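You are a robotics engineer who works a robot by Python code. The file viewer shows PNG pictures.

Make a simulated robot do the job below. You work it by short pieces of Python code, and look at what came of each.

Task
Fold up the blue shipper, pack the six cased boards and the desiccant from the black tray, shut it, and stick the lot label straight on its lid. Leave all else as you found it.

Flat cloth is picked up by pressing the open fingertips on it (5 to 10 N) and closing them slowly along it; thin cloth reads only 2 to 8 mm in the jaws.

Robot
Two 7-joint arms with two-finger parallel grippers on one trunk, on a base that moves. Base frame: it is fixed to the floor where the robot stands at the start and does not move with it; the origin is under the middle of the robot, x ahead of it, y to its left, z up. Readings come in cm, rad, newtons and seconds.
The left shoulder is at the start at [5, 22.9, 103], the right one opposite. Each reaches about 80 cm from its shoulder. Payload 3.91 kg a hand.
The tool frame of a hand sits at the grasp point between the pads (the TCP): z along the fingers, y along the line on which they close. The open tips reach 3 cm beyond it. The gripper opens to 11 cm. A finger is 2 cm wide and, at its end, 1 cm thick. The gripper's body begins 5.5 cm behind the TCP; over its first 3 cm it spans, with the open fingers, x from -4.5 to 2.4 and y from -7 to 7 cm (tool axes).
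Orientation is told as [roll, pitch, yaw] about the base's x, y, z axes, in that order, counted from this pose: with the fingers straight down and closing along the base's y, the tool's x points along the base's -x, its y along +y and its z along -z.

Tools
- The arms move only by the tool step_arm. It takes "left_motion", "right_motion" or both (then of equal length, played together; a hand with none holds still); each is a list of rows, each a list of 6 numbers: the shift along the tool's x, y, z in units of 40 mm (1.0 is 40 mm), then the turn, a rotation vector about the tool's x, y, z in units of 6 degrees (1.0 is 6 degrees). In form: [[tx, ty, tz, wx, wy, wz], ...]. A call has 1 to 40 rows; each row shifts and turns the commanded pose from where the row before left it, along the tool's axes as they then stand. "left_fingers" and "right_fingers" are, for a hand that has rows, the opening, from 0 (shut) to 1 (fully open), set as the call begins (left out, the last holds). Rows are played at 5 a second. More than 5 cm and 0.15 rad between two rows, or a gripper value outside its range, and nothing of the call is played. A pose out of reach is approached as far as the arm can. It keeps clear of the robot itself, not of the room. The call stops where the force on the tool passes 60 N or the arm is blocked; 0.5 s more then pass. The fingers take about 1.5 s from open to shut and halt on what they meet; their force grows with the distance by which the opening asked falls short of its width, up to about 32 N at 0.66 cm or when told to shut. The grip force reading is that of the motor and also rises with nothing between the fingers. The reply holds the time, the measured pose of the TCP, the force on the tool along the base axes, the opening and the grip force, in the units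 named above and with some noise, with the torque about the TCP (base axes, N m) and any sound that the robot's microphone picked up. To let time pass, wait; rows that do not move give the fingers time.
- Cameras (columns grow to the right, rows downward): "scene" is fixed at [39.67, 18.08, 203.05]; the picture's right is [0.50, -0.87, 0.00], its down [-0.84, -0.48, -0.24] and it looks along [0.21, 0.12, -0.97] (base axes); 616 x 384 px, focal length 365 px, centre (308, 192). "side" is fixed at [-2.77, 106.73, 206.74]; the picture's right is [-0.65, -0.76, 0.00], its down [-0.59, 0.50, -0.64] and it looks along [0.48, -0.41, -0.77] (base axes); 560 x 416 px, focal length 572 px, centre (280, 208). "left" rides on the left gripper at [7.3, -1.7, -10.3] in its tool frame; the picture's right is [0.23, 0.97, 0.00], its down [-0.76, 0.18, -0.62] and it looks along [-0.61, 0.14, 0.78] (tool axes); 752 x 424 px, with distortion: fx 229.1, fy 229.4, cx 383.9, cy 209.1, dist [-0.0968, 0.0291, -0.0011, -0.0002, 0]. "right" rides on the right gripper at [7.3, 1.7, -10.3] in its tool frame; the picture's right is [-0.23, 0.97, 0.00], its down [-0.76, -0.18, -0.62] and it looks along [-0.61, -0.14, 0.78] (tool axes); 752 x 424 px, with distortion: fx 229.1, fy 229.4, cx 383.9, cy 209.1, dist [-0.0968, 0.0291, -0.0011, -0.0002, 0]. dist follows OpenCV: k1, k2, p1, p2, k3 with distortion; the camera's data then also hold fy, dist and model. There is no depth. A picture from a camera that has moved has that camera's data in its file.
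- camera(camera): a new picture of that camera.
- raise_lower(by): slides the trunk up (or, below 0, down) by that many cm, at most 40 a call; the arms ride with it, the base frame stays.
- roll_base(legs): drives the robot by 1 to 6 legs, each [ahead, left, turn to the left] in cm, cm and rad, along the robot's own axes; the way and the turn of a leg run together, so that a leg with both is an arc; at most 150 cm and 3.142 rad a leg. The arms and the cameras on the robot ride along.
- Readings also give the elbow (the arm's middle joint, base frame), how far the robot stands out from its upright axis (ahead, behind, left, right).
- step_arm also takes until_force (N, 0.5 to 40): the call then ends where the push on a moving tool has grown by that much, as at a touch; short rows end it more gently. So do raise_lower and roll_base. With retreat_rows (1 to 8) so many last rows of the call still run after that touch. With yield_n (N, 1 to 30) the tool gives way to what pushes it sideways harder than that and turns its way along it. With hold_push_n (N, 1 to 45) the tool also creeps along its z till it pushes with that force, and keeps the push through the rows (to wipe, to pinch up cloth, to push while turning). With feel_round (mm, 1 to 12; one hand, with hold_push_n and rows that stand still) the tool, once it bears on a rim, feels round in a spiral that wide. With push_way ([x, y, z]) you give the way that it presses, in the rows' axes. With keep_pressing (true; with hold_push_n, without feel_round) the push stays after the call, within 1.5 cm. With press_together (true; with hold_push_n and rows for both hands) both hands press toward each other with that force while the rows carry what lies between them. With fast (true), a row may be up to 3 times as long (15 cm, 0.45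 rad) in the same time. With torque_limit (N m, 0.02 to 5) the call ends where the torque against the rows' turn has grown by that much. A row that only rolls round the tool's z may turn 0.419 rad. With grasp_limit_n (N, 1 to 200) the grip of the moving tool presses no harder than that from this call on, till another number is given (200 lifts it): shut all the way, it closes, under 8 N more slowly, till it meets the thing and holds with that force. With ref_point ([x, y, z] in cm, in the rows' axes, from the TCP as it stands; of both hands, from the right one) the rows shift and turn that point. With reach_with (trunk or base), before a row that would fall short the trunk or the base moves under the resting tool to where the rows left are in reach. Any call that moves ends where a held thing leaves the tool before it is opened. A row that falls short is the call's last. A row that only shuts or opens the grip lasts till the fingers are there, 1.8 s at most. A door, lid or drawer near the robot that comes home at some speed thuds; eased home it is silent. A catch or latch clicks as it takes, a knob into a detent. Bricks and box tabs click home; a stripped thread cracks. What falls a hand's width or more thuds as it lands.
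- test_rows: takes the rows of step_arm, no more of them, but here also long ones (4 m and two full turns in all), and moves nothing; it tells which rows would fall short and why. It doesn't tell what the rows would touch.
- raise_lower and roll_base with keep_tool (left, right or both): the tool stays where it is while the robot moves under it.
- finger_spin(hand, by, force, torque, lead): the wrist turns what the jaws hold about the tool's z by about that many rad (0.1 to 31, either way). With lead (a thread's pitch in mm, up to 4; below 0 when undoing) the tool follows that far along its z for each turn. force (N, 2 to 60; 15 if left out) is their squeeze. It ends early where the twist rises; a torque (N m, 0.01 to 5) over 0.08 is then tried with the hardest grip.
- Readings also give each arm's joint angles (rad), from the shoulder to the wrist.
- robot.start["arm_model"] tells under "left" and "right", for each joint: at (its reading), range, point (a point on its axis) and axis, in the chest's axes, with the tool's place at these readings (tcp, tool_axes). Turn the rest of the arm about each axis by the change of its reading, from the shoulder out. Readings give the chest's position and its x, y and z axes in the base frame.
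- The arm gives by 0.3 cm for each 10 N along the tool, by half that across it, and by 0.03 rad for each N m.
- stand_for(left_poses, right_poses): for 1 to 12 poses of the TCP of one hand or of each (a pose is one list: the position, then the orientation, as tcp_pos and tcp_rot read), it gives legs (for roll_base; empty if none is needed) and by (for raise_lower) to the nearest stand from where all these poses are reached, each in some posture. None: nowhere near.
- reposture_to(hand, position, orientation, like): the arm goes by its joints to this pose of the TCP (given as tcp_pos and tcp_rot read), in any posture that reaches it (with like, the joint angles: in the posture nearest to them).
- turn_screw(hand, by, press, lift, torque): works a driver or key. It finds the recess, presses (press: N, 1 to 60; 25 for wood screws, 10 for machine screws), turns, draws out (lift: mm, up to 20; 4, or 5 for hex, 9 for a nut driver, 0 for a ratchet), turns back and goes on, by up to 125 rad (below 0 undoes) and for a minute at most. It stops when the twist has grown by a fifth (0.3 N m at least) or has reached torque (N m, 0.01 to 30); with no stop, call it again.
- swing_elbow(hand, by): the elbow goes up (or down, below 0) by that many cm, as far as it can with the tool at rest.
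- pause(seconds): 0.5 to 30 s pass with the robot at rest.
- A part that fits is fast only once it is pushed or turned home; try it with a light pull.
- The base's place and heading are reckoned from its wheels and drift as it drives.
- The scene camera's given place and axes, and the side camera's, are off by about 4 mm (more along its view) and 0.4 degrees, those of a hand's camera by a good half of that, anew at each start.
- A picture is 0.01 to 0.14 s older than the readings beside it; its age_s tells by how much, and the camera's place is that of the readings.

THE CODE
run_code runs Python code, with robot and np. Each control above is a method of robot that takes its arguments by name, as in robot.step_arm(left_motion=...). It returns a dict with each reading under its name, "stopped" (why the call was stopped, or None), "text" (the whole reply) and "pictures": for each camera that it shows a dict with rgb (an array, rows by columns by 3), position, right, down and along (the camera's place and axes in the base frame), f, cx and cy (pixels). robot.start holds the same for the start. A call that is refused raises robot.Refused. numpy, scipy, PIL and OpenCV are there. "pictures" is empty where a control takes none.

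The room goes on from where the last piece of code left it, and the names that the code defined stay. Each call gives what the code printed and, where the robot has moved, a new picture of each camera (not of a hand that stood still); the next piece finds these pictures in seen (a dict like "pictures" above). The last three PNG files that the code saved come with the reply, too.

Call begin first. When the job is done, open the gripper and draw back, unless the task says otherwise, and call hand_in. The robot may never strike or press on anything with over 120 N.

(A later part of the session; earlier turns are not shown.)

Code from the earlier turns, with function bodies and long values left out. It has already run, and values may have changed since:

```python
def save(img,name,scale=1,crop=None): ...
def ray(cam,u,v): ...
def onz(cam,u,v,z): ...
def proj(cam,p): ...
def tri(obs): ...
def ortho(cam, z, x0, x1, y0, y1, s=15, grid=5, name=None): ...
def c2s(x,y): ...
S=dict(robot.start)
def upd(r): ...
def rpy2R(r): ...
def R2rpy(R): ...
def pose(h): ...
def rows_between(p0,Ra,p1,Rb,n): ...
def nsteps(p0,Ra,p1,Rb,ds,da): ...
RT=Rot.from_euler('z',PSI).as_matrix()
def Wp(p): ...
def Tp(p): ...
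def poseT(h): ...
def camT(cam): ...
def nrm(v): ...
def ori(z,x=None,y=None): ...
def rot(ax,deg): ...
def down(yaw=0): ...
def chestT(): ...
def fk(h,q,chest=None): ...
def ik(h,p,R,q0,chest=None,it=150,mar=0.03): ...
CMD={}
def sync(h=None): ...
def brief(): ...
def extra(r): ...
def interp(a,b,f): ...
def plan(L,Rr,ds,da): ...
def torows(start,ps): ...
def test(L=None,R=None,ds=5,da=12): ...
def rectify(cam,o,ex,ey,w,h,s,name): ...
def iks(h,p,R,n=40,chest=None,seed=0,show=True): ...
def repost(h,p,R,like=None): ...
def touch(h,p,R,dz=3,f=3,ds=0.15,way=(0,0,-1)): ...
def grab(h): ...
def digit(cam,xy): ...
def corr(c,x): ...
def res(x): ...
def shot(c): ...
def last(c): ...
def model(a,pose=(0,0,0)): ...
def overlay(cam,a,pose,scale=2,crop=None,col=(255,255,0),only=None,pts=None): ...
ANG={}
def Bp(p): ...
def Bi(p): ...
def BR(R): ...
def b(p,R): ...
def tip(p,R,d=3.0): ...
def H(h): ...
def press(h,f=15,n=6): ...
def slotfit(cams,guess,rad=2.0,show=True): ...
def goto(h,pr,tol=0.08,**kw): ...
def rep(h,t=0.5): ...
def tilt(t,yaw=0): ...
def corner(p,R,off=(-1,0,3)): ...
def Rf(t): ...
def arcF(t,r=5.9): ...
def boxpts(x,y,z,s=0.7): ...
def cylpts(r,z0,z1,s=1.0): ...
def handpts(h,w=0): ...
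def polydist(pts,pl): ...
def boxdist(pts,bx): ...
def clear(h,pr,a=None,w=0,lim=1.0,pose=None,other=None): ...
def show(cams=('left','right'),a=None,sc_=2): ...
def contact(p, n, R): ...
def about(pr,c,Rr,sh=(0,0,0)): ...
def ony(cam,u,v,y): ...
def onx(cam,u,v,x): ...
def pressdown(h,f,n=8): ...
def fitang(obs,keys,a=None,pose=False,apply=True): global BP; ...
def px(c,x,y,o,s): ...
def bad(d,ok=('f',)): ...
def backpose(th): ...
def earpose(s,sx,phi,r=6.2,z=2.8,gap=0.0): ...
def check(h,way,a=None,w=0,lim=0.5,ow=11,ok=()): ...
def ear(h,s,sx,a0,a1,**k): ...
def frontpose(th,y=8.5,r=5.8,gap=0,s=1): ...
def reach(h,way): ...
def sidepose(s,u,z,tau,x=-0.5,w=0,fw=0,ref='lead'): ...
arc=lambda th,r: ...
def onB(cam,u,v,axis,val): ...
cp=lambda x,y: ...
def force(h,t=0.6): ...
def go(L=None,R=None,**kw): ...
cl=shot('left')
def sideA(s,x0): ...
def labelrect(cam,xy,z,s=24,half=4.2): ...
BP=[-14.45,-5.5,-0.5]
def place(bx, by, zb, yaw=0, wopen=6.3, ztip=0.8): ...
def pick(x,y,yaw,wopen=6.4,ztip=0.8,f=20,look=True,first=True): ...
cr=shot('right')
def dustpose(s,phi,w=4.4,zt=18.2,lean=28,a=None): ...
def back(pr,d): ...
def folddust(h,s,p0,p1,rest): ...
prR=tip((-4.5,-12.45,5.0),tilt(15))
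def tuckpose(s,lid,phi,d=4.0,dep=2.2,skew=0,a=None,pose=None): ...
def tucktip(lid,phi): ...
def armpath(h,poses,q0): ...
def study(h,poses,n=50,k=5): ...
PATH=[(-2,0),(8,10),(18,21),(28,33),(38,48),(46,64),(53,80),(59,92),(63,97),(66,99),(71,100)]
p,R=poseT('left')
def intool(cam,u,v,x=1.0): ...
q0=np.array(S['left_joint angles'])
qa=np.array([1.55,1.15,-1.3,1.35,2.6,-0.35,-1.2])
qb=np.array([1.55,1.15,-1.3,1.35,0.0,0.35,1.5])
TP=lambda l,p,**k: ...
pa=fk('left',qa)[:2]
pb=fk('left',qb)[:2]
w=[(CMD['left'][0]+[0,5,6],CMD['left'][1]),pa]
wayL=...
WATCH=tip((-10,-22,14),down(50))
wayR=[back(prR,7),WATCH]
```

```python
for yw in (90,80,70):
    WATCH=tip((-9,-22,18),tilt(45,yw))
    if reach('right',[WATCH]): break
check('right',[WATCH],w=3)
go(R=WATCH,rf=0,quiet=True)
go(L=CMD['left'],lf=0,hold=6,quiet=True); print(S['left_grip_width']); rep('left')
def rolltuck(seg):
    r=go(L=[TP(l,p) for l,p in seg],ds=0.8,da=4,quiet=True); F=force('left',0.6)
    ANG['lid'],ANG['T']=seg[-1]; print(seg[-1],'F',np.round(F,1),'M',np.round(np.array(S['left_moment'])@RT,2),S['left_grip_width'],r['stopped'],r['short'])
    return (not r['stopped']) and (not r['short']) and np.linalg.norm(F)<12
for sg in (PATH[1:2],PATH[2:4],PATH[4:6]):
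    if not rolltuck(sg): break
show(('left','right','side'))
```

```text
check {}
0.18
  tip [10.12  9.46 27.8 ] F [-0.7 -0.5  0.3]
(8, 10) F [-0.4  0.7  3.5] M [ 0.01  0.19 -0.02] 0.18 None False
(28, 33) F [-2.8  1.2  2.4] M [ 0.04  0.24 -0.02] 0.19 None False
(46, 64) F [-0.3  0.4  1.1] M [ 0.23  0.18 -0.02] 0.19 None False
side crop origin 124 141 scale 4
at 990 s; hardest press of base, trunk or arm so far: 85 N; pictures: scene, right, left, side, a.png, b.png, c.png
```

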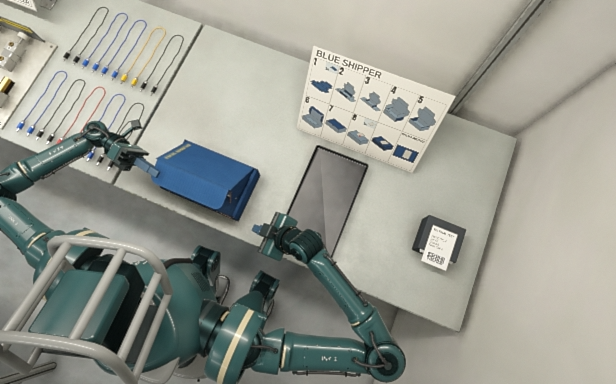

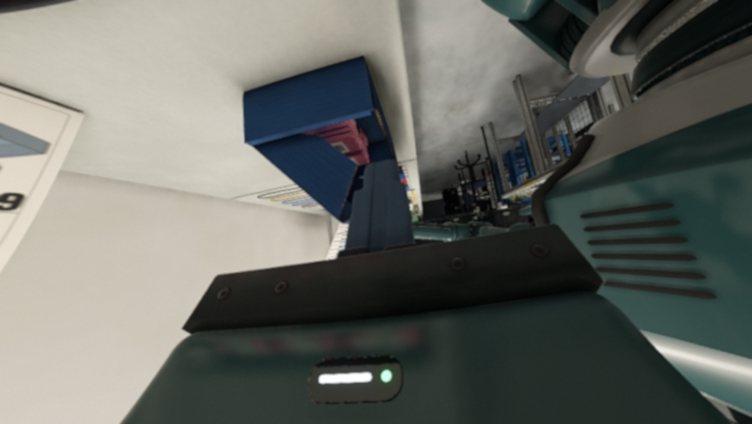

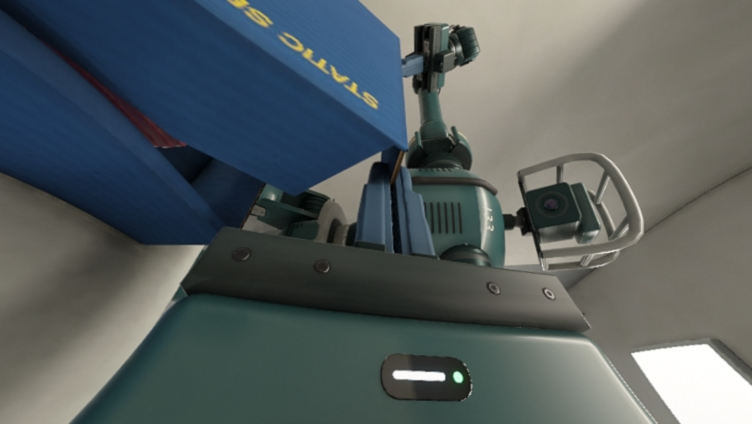

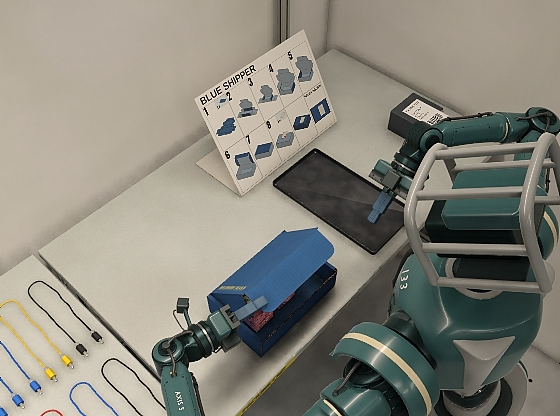

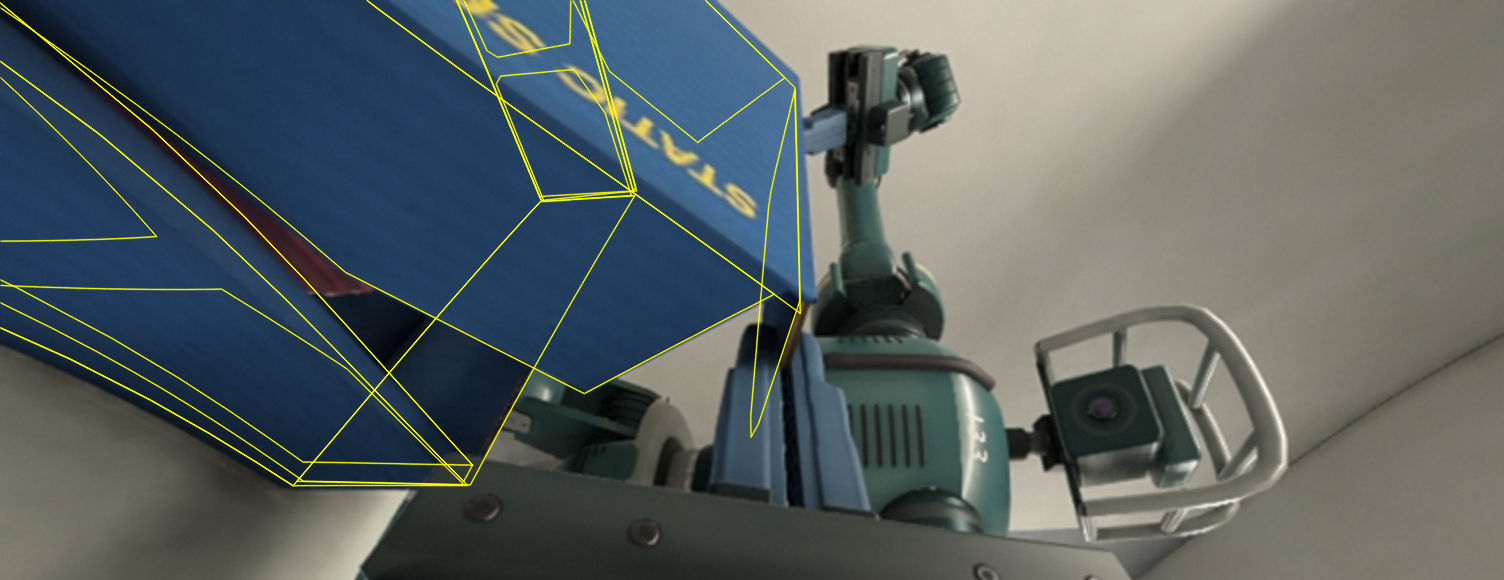

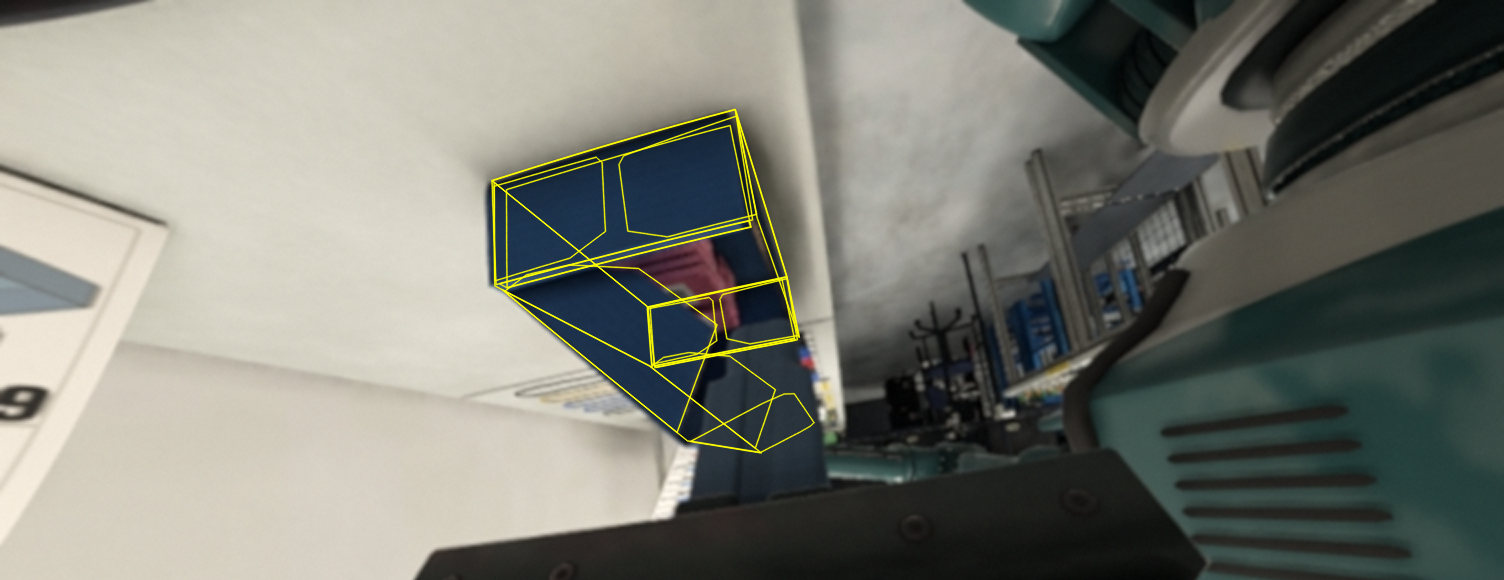

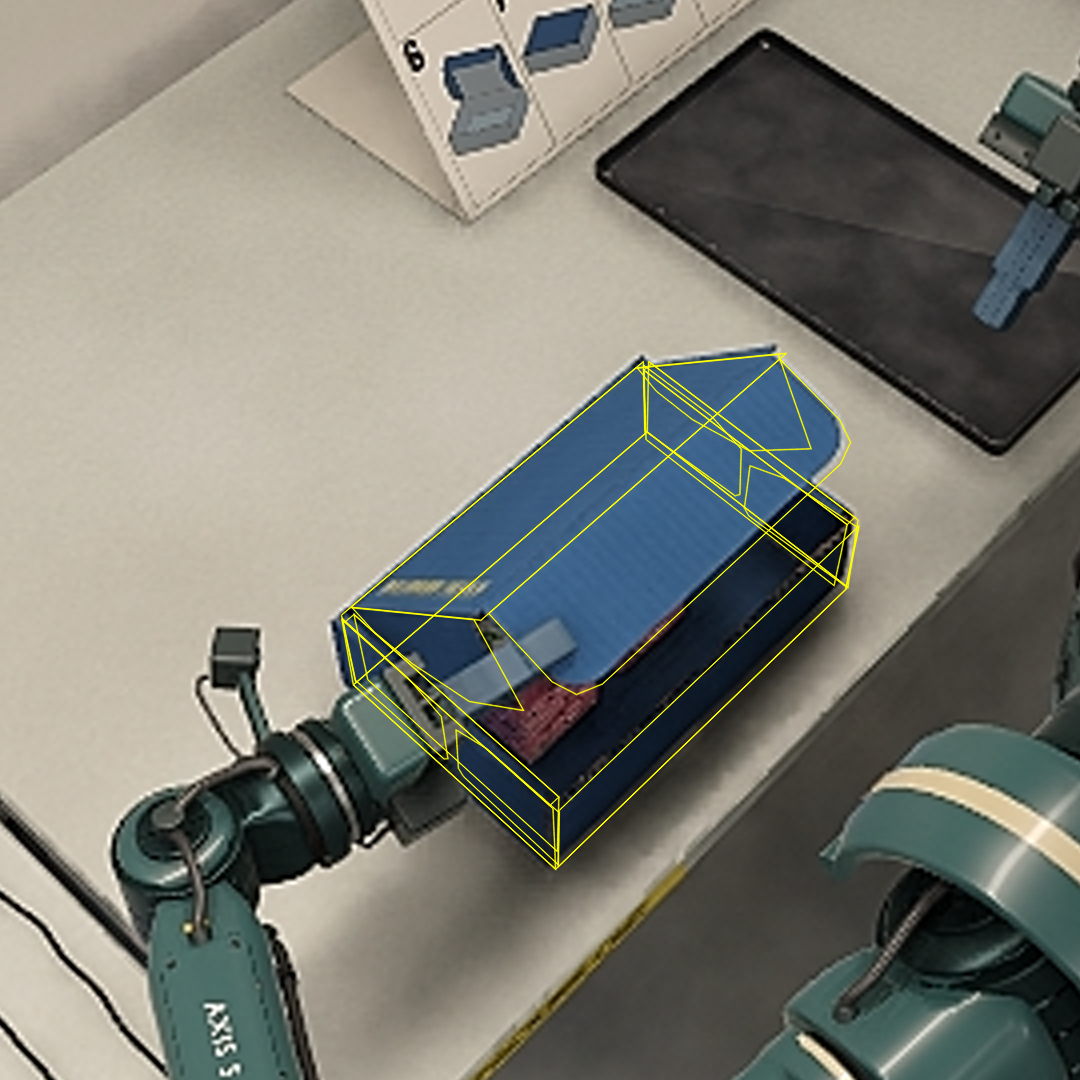

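```python
WATCH=tip((-10.5,-21,20),tilt(50,90))
if reach('right',[WATCH]): go(R=WATCH,quiet=True)
for sg in (PATH[6:8],PATH[8:9]):
    if not rolltuck(sg): break
show(('left','right','side')); brief()
```

```text
(59, 92) F [0.7 1.2 0.4] M [0.2  0.23 0.06] 0.19 None False
(63, 97) F [0.5 0.2 0.7] M [0.33 0.21 0.04] 0.19 None False
side crop origin 124 141 scale 4
t=995.0 stop=None
 l p=[-21.21, 7.05, 12.57] z=[-0.07, -0.98, -0.17] x=[0.37, -0.18, 0.91] F=[0.5, 0.2, 0.7] w=0.19 g=31.8 elb=[-46.0, 38.0, 26.0] q=[0.77, 1.47, -1.17, 1.95, -0.25, 1.11, -1.48]
 r p=[-25.18, -28.7, 21.79] z=[0.0, 0.77, -0.64] x=[-0.01, -0.64, -0.77] F=[-0.1, -0.4, 0.7] w=0.01 g=25.1 elb=[-41.0, -68.0, 29.0] q=[1.45, 1.34, -1.23, 2.43, 2.16, -0.96, -0.57]
at 995 s; hardest press of base, trunk or arm so far: 85 N; pictures: scene, right, left, side, a.png, b.png, c.png
```

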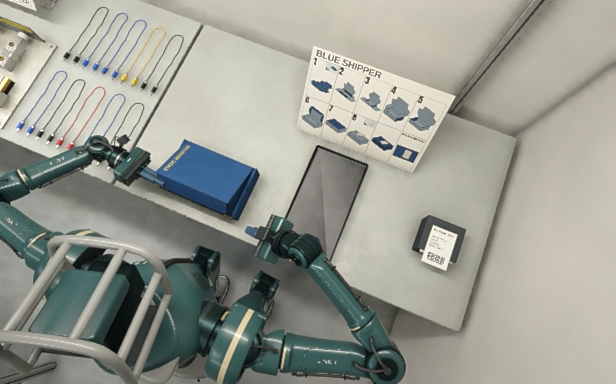

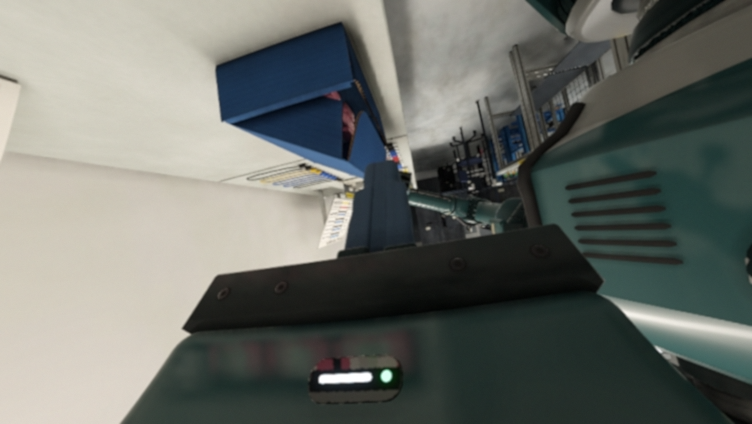

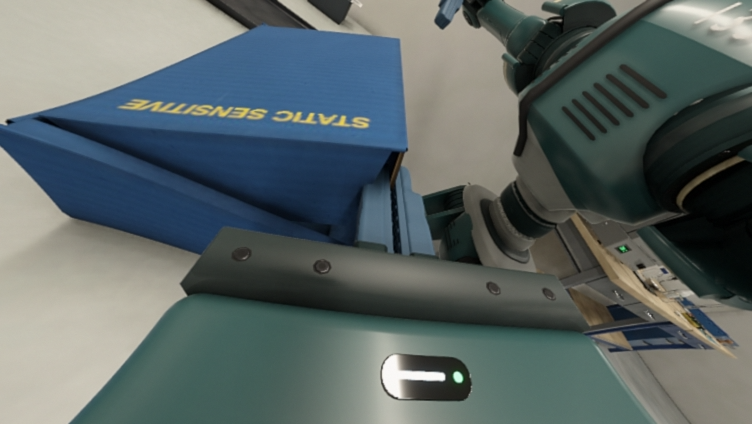

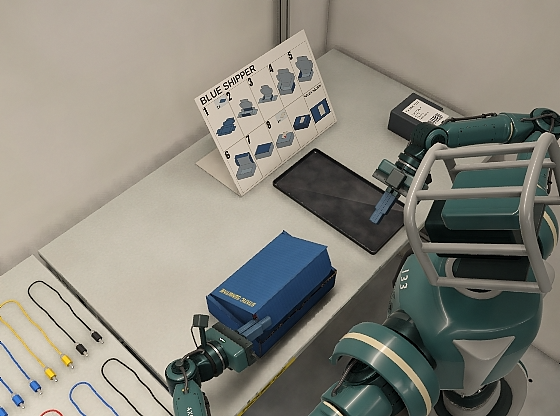

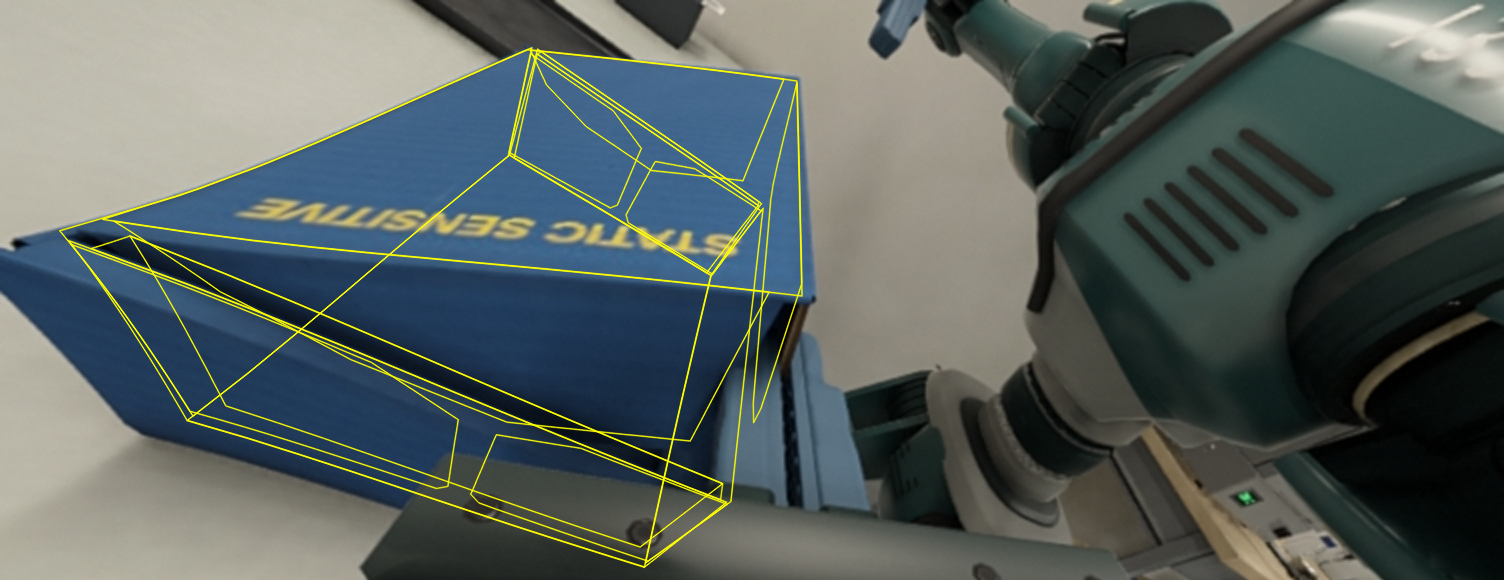

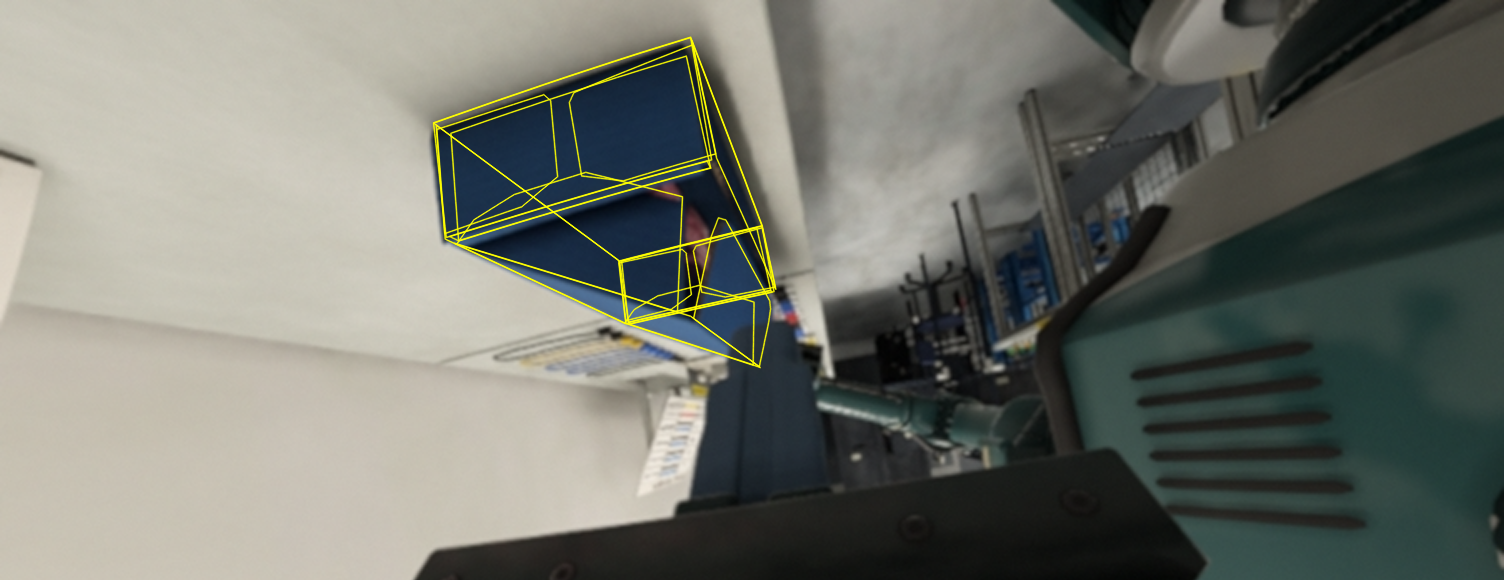

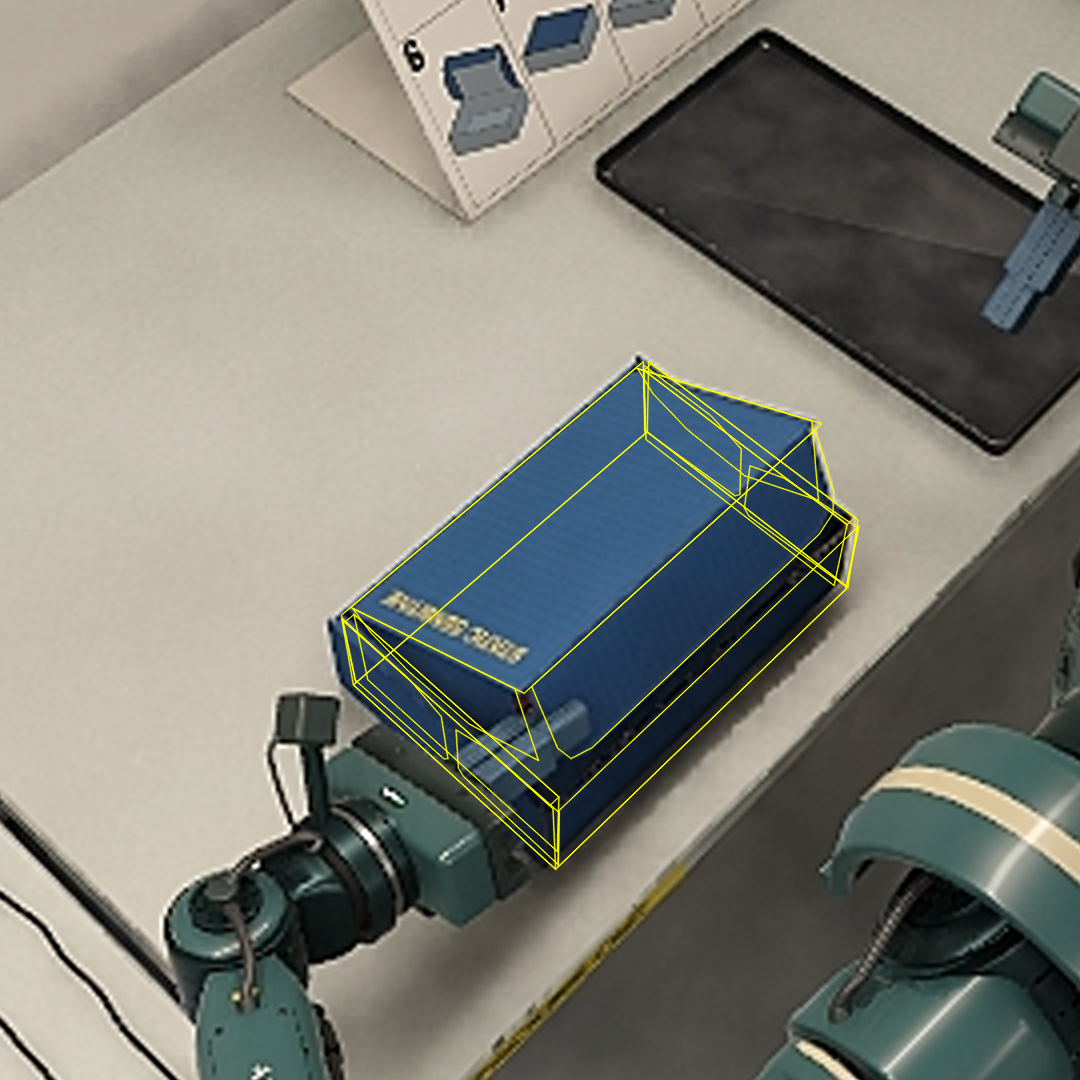

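```python
save(np.clip(cr['rgb']*2.0,0,255).astype(np.uint8),'c.png',6,(280,10,420,200))
OVER=tip((-2.0,-3,17.5),down(0))
wayR=[tip((-6,-14,21),tilt(20,40)),OVER]
check('right',wayR,w=0,ow=0.3)
if reach('right',wayR):
    goto('right',wayR); brief()
    cr=shot('right'); save(overlay(cr,ANG,BP,2,(0,0,752,290)),'a.png')
    save(np.clip(cr['rgb']*1.8,0,255).astype(np.uint8),'b.png',4,(190,0,570,200))
```

```text
check {}
t=1000.5 stop=None
 l p=[-21.21, 7.02, 12.61] z=[-0.07, -0.98, -0.16] x=[0.37, -0.18, 0.91] F=[1.1, -0.4, -0.3] w=0.18 g=32.1 elb=[-46.0, 38.0, 26.0] q=[0.77, 1.47, -1.17, 1.96, -0.24, 1.11, -1.47]
 r p=[-16.52, -8.49, 20.43] z=[-0.0, 0.0, -1.0] x=[-1.0, 0.01, 0.0] F=[0.4, 0.7, 0.7] w=0.01 g=25.3 elb=[-20.0, -38.0, 40.0] q=[1.92, 0.05, -1.62, 1.57, 1.93, -1.54, 1.51]
at 1001 s; hardest press of base, trunk or arm so far: 85 N; pictures: scene, right, side, c.png, a.png, b.png
```

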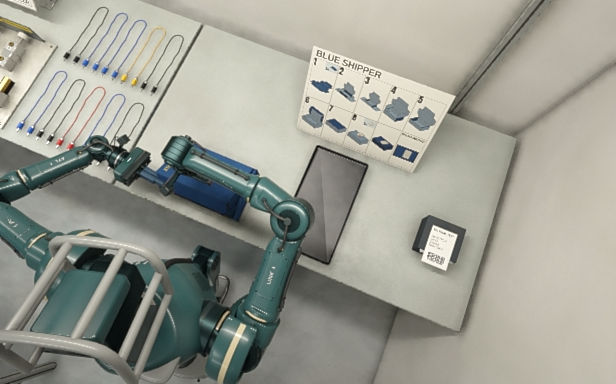

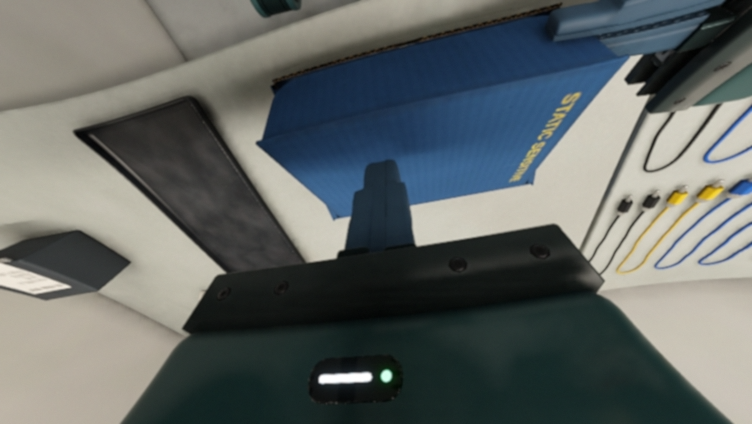

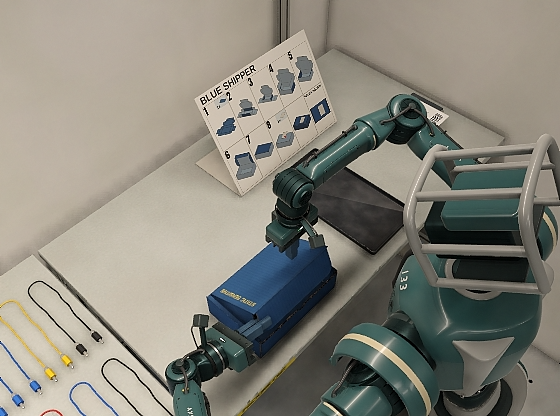

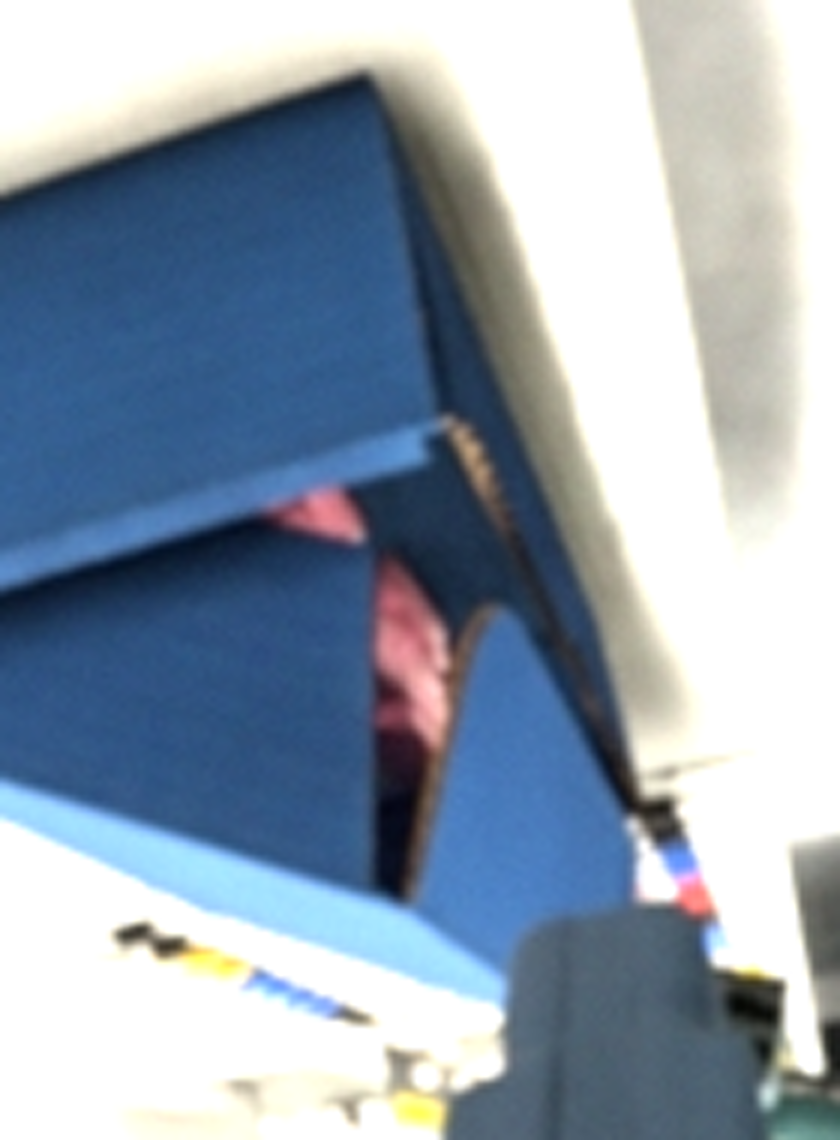

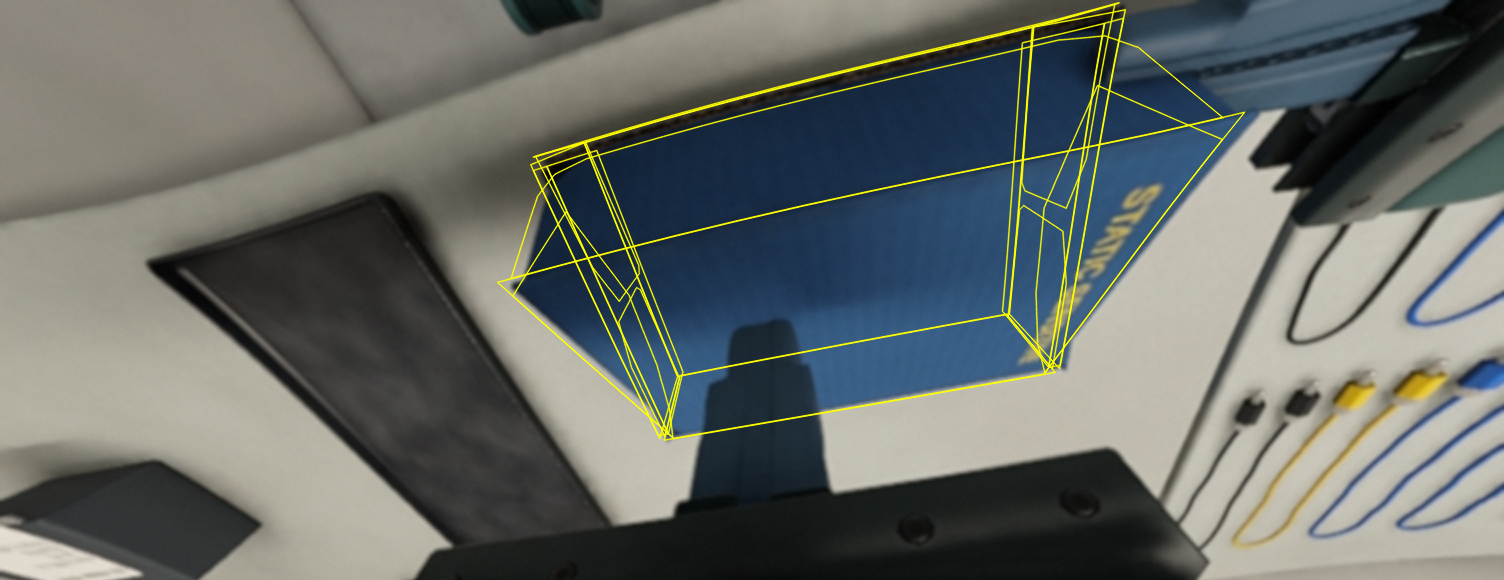

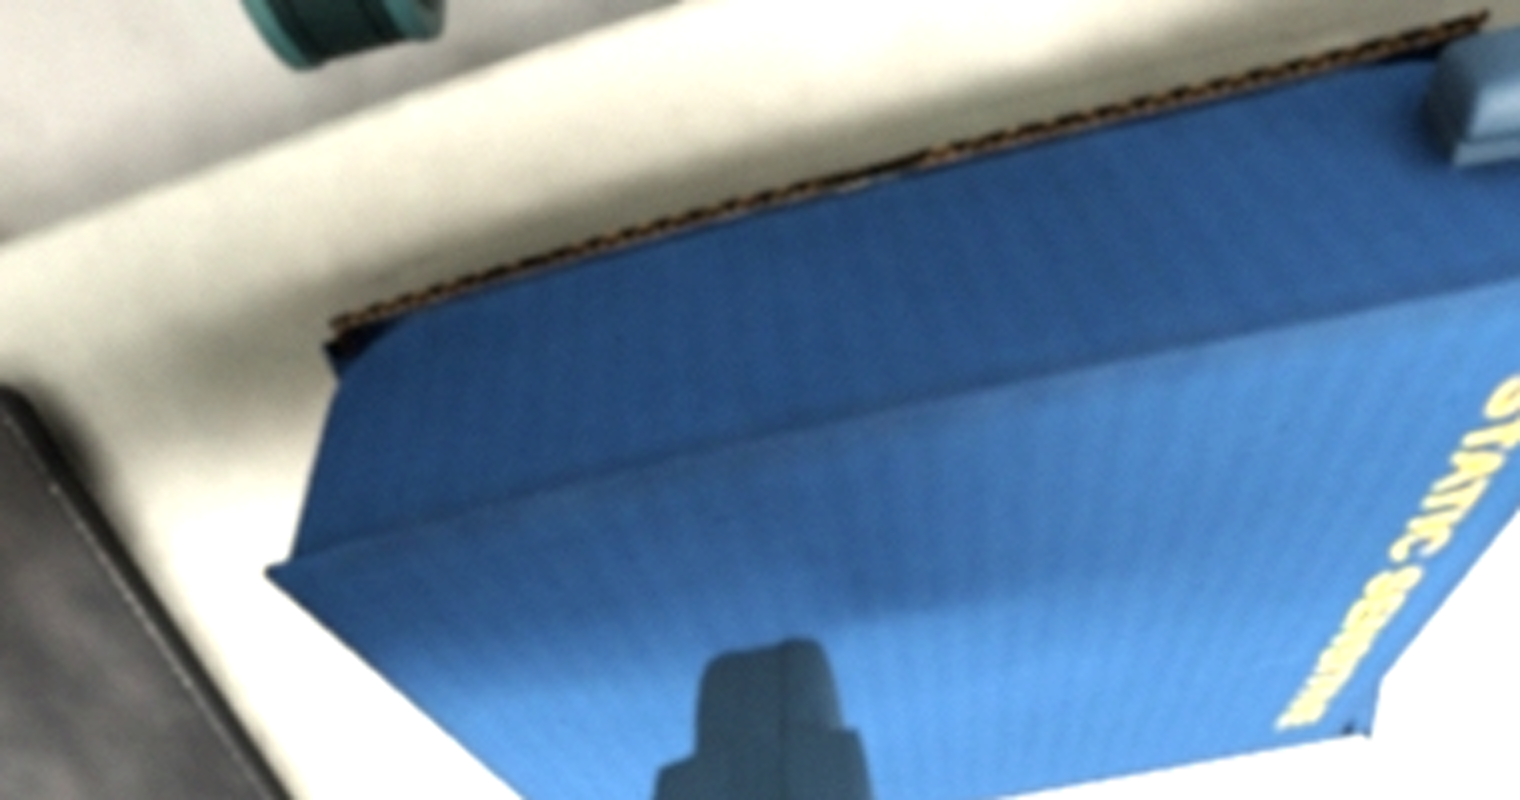

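```python
BP0=list(BP)
TP=lambda l,p,**k: tuckpose(1,l,p,**{**dict(d=3.7,dep=1.8,skew=10,pose=BP0),**k})
def gap():
    global cr
    cr=shot('right'); save(np.clip(cr['rgb']*1.8,0,255).astype(np.uint8),'b.png',4,(230,0,600,160))
rolltuck([(64,100),(66,102)]); print(tucktip(66,102))
gap(); cl=shot('left'); save(np.clip(cl['rgb']*1.5,0,255).astype(np.uint8),'a.png',5,(250,100,480,270))
```

```text
(66, 102) F [ 0.1 -0.9  0.5] M [ 0.35  0.4  -0.02] 0.19 None False
[-7.66  0.    8.45]
at 1002 s; hardest press of base, trunk or arm so far: 85 N; pictures: scene, left, side, b.png, a.png
```

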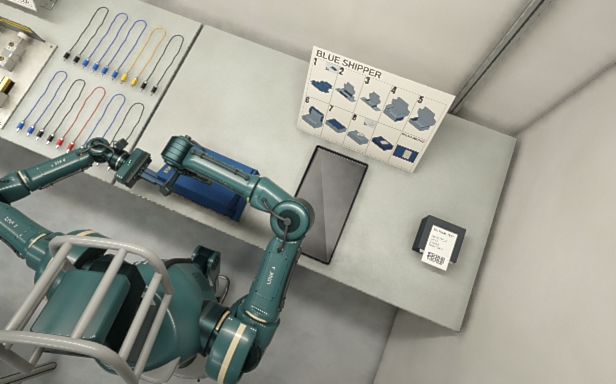

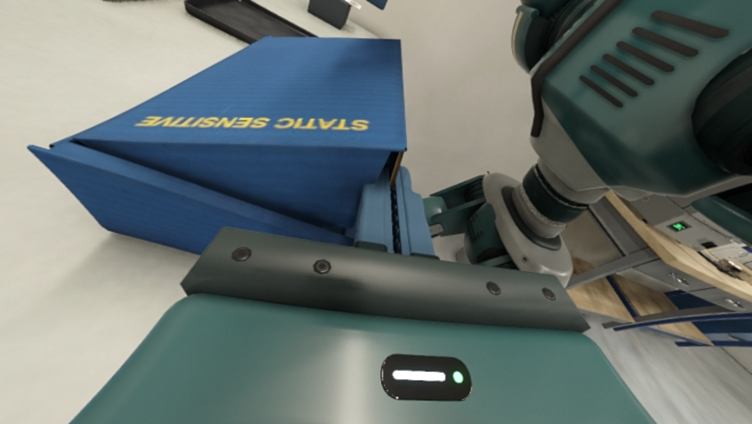

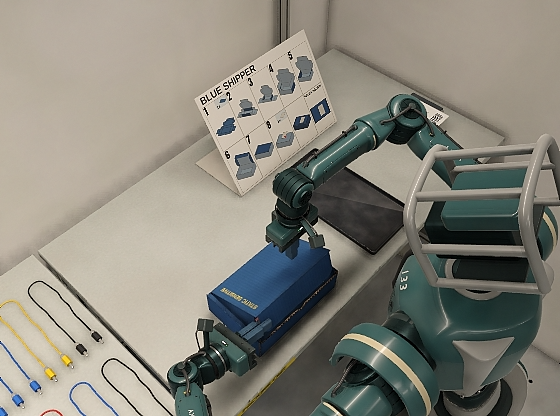

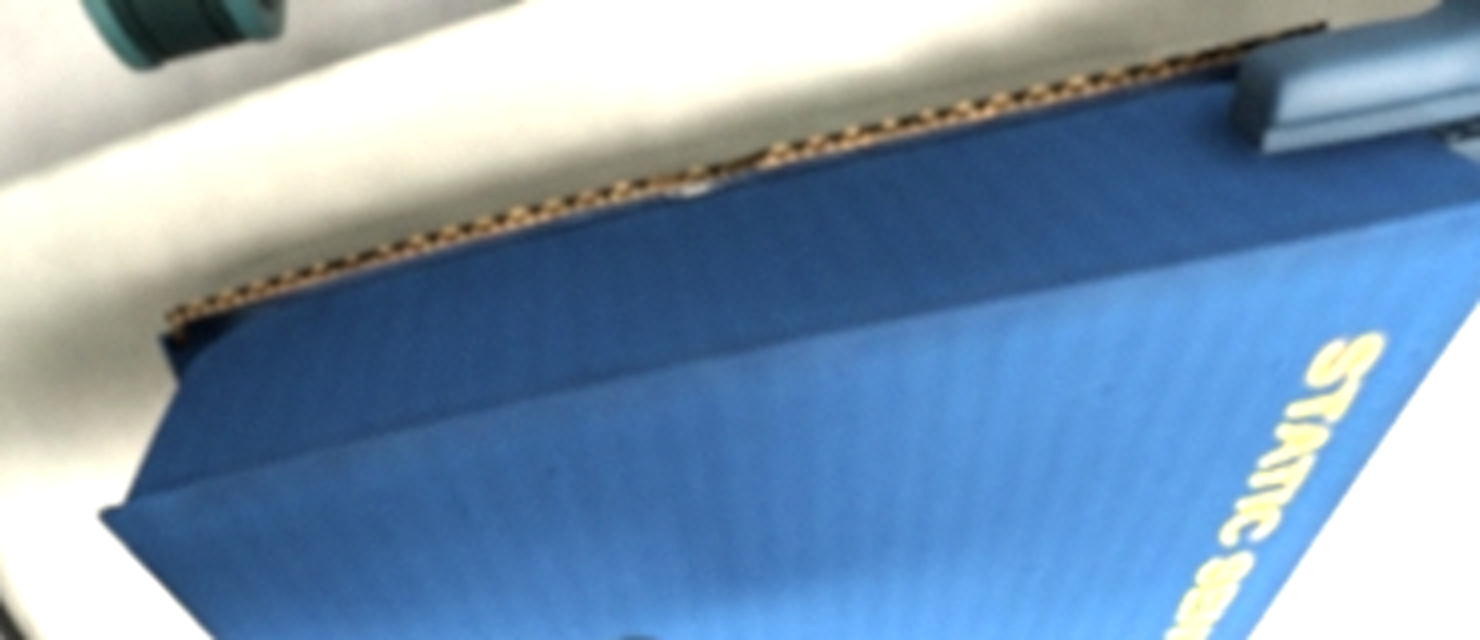

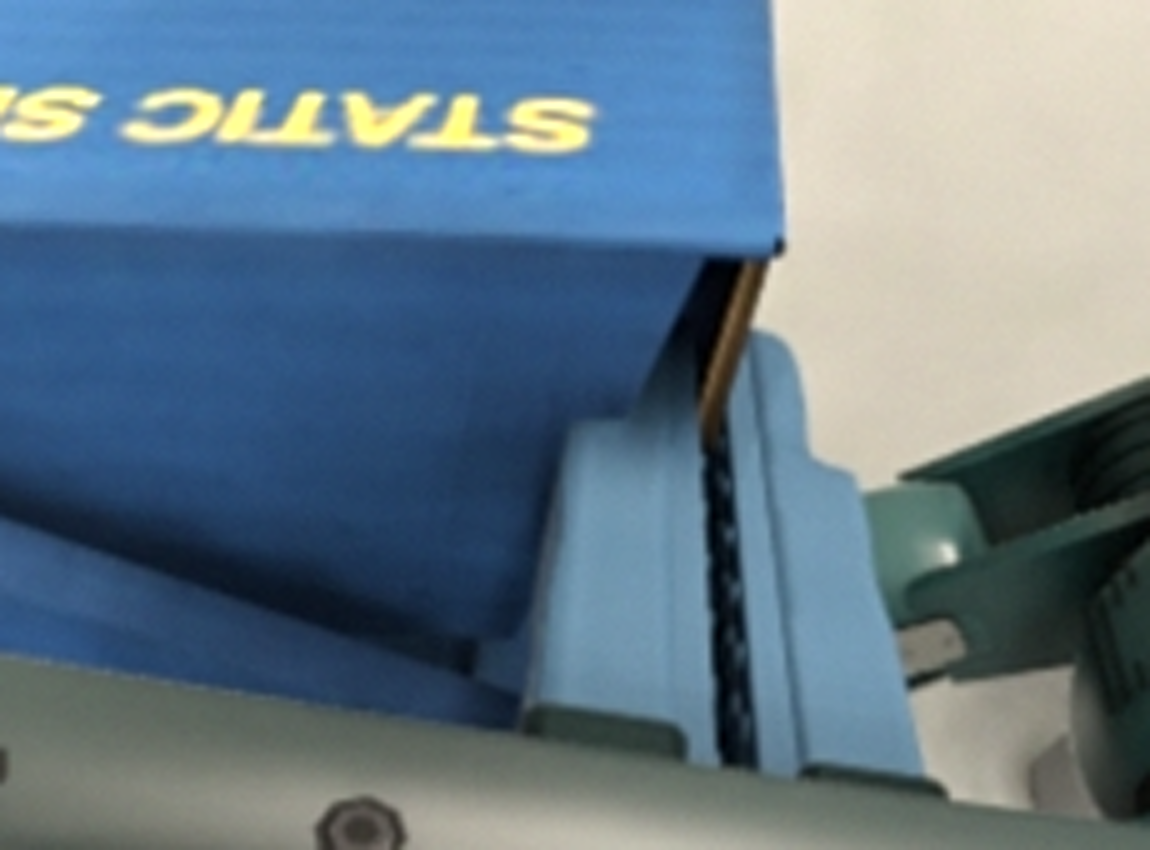

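```python
for seg in ([(68,102.5)],[(70,102)],[(71.5,101)]):
    r=go(L=[TP(l,p) for l,p in seg],ds=0.2,da=1,quiet=True,until_force=3.5); F=force('left',0.6)
    ANG['lid'],ANG['T']=seg[-1]; print(seg[-1],tucktip(*seg[-1]),'F',np.round(F,1),'M',np.round(np.array(S['left_moment'])@RT,2),S['left_grip_width'],r['stopped'])
    if r['stopped'] or F[2]>3.5: break
gap(); cl=shot('left'); save(np.clip(cl['rgb']*1.5,0,255).astype(np.uint8),'a.png',5,(250,100,480,270))
show(('left','right','side')) if False else None
c_side=shot('side'); save(c_side['rgb'],'c.png',7,(200,225,345,365))
```

```text
(68, 102.5) [-7.62 -0.    7.87] F [0.3 0.8 0.1] M [ 0.38  0.36 -0.04] 0.19 None
(70, 102) [-7.68  0.    7.31] F [-0.2  0.4 -0.3] M [0.3  0.34 0.01] 0.19 None
(71.5, 101) [-7.78  0.    6.9 ] F [-0.  -0.2  0.6] M [ 0.39  0.26 -0.02] 0.19 None
at 1007 s; hardest press of base, trunk or arm so far: 85 N; pictures: scene, left, side, b.png, a.png, c.png
```

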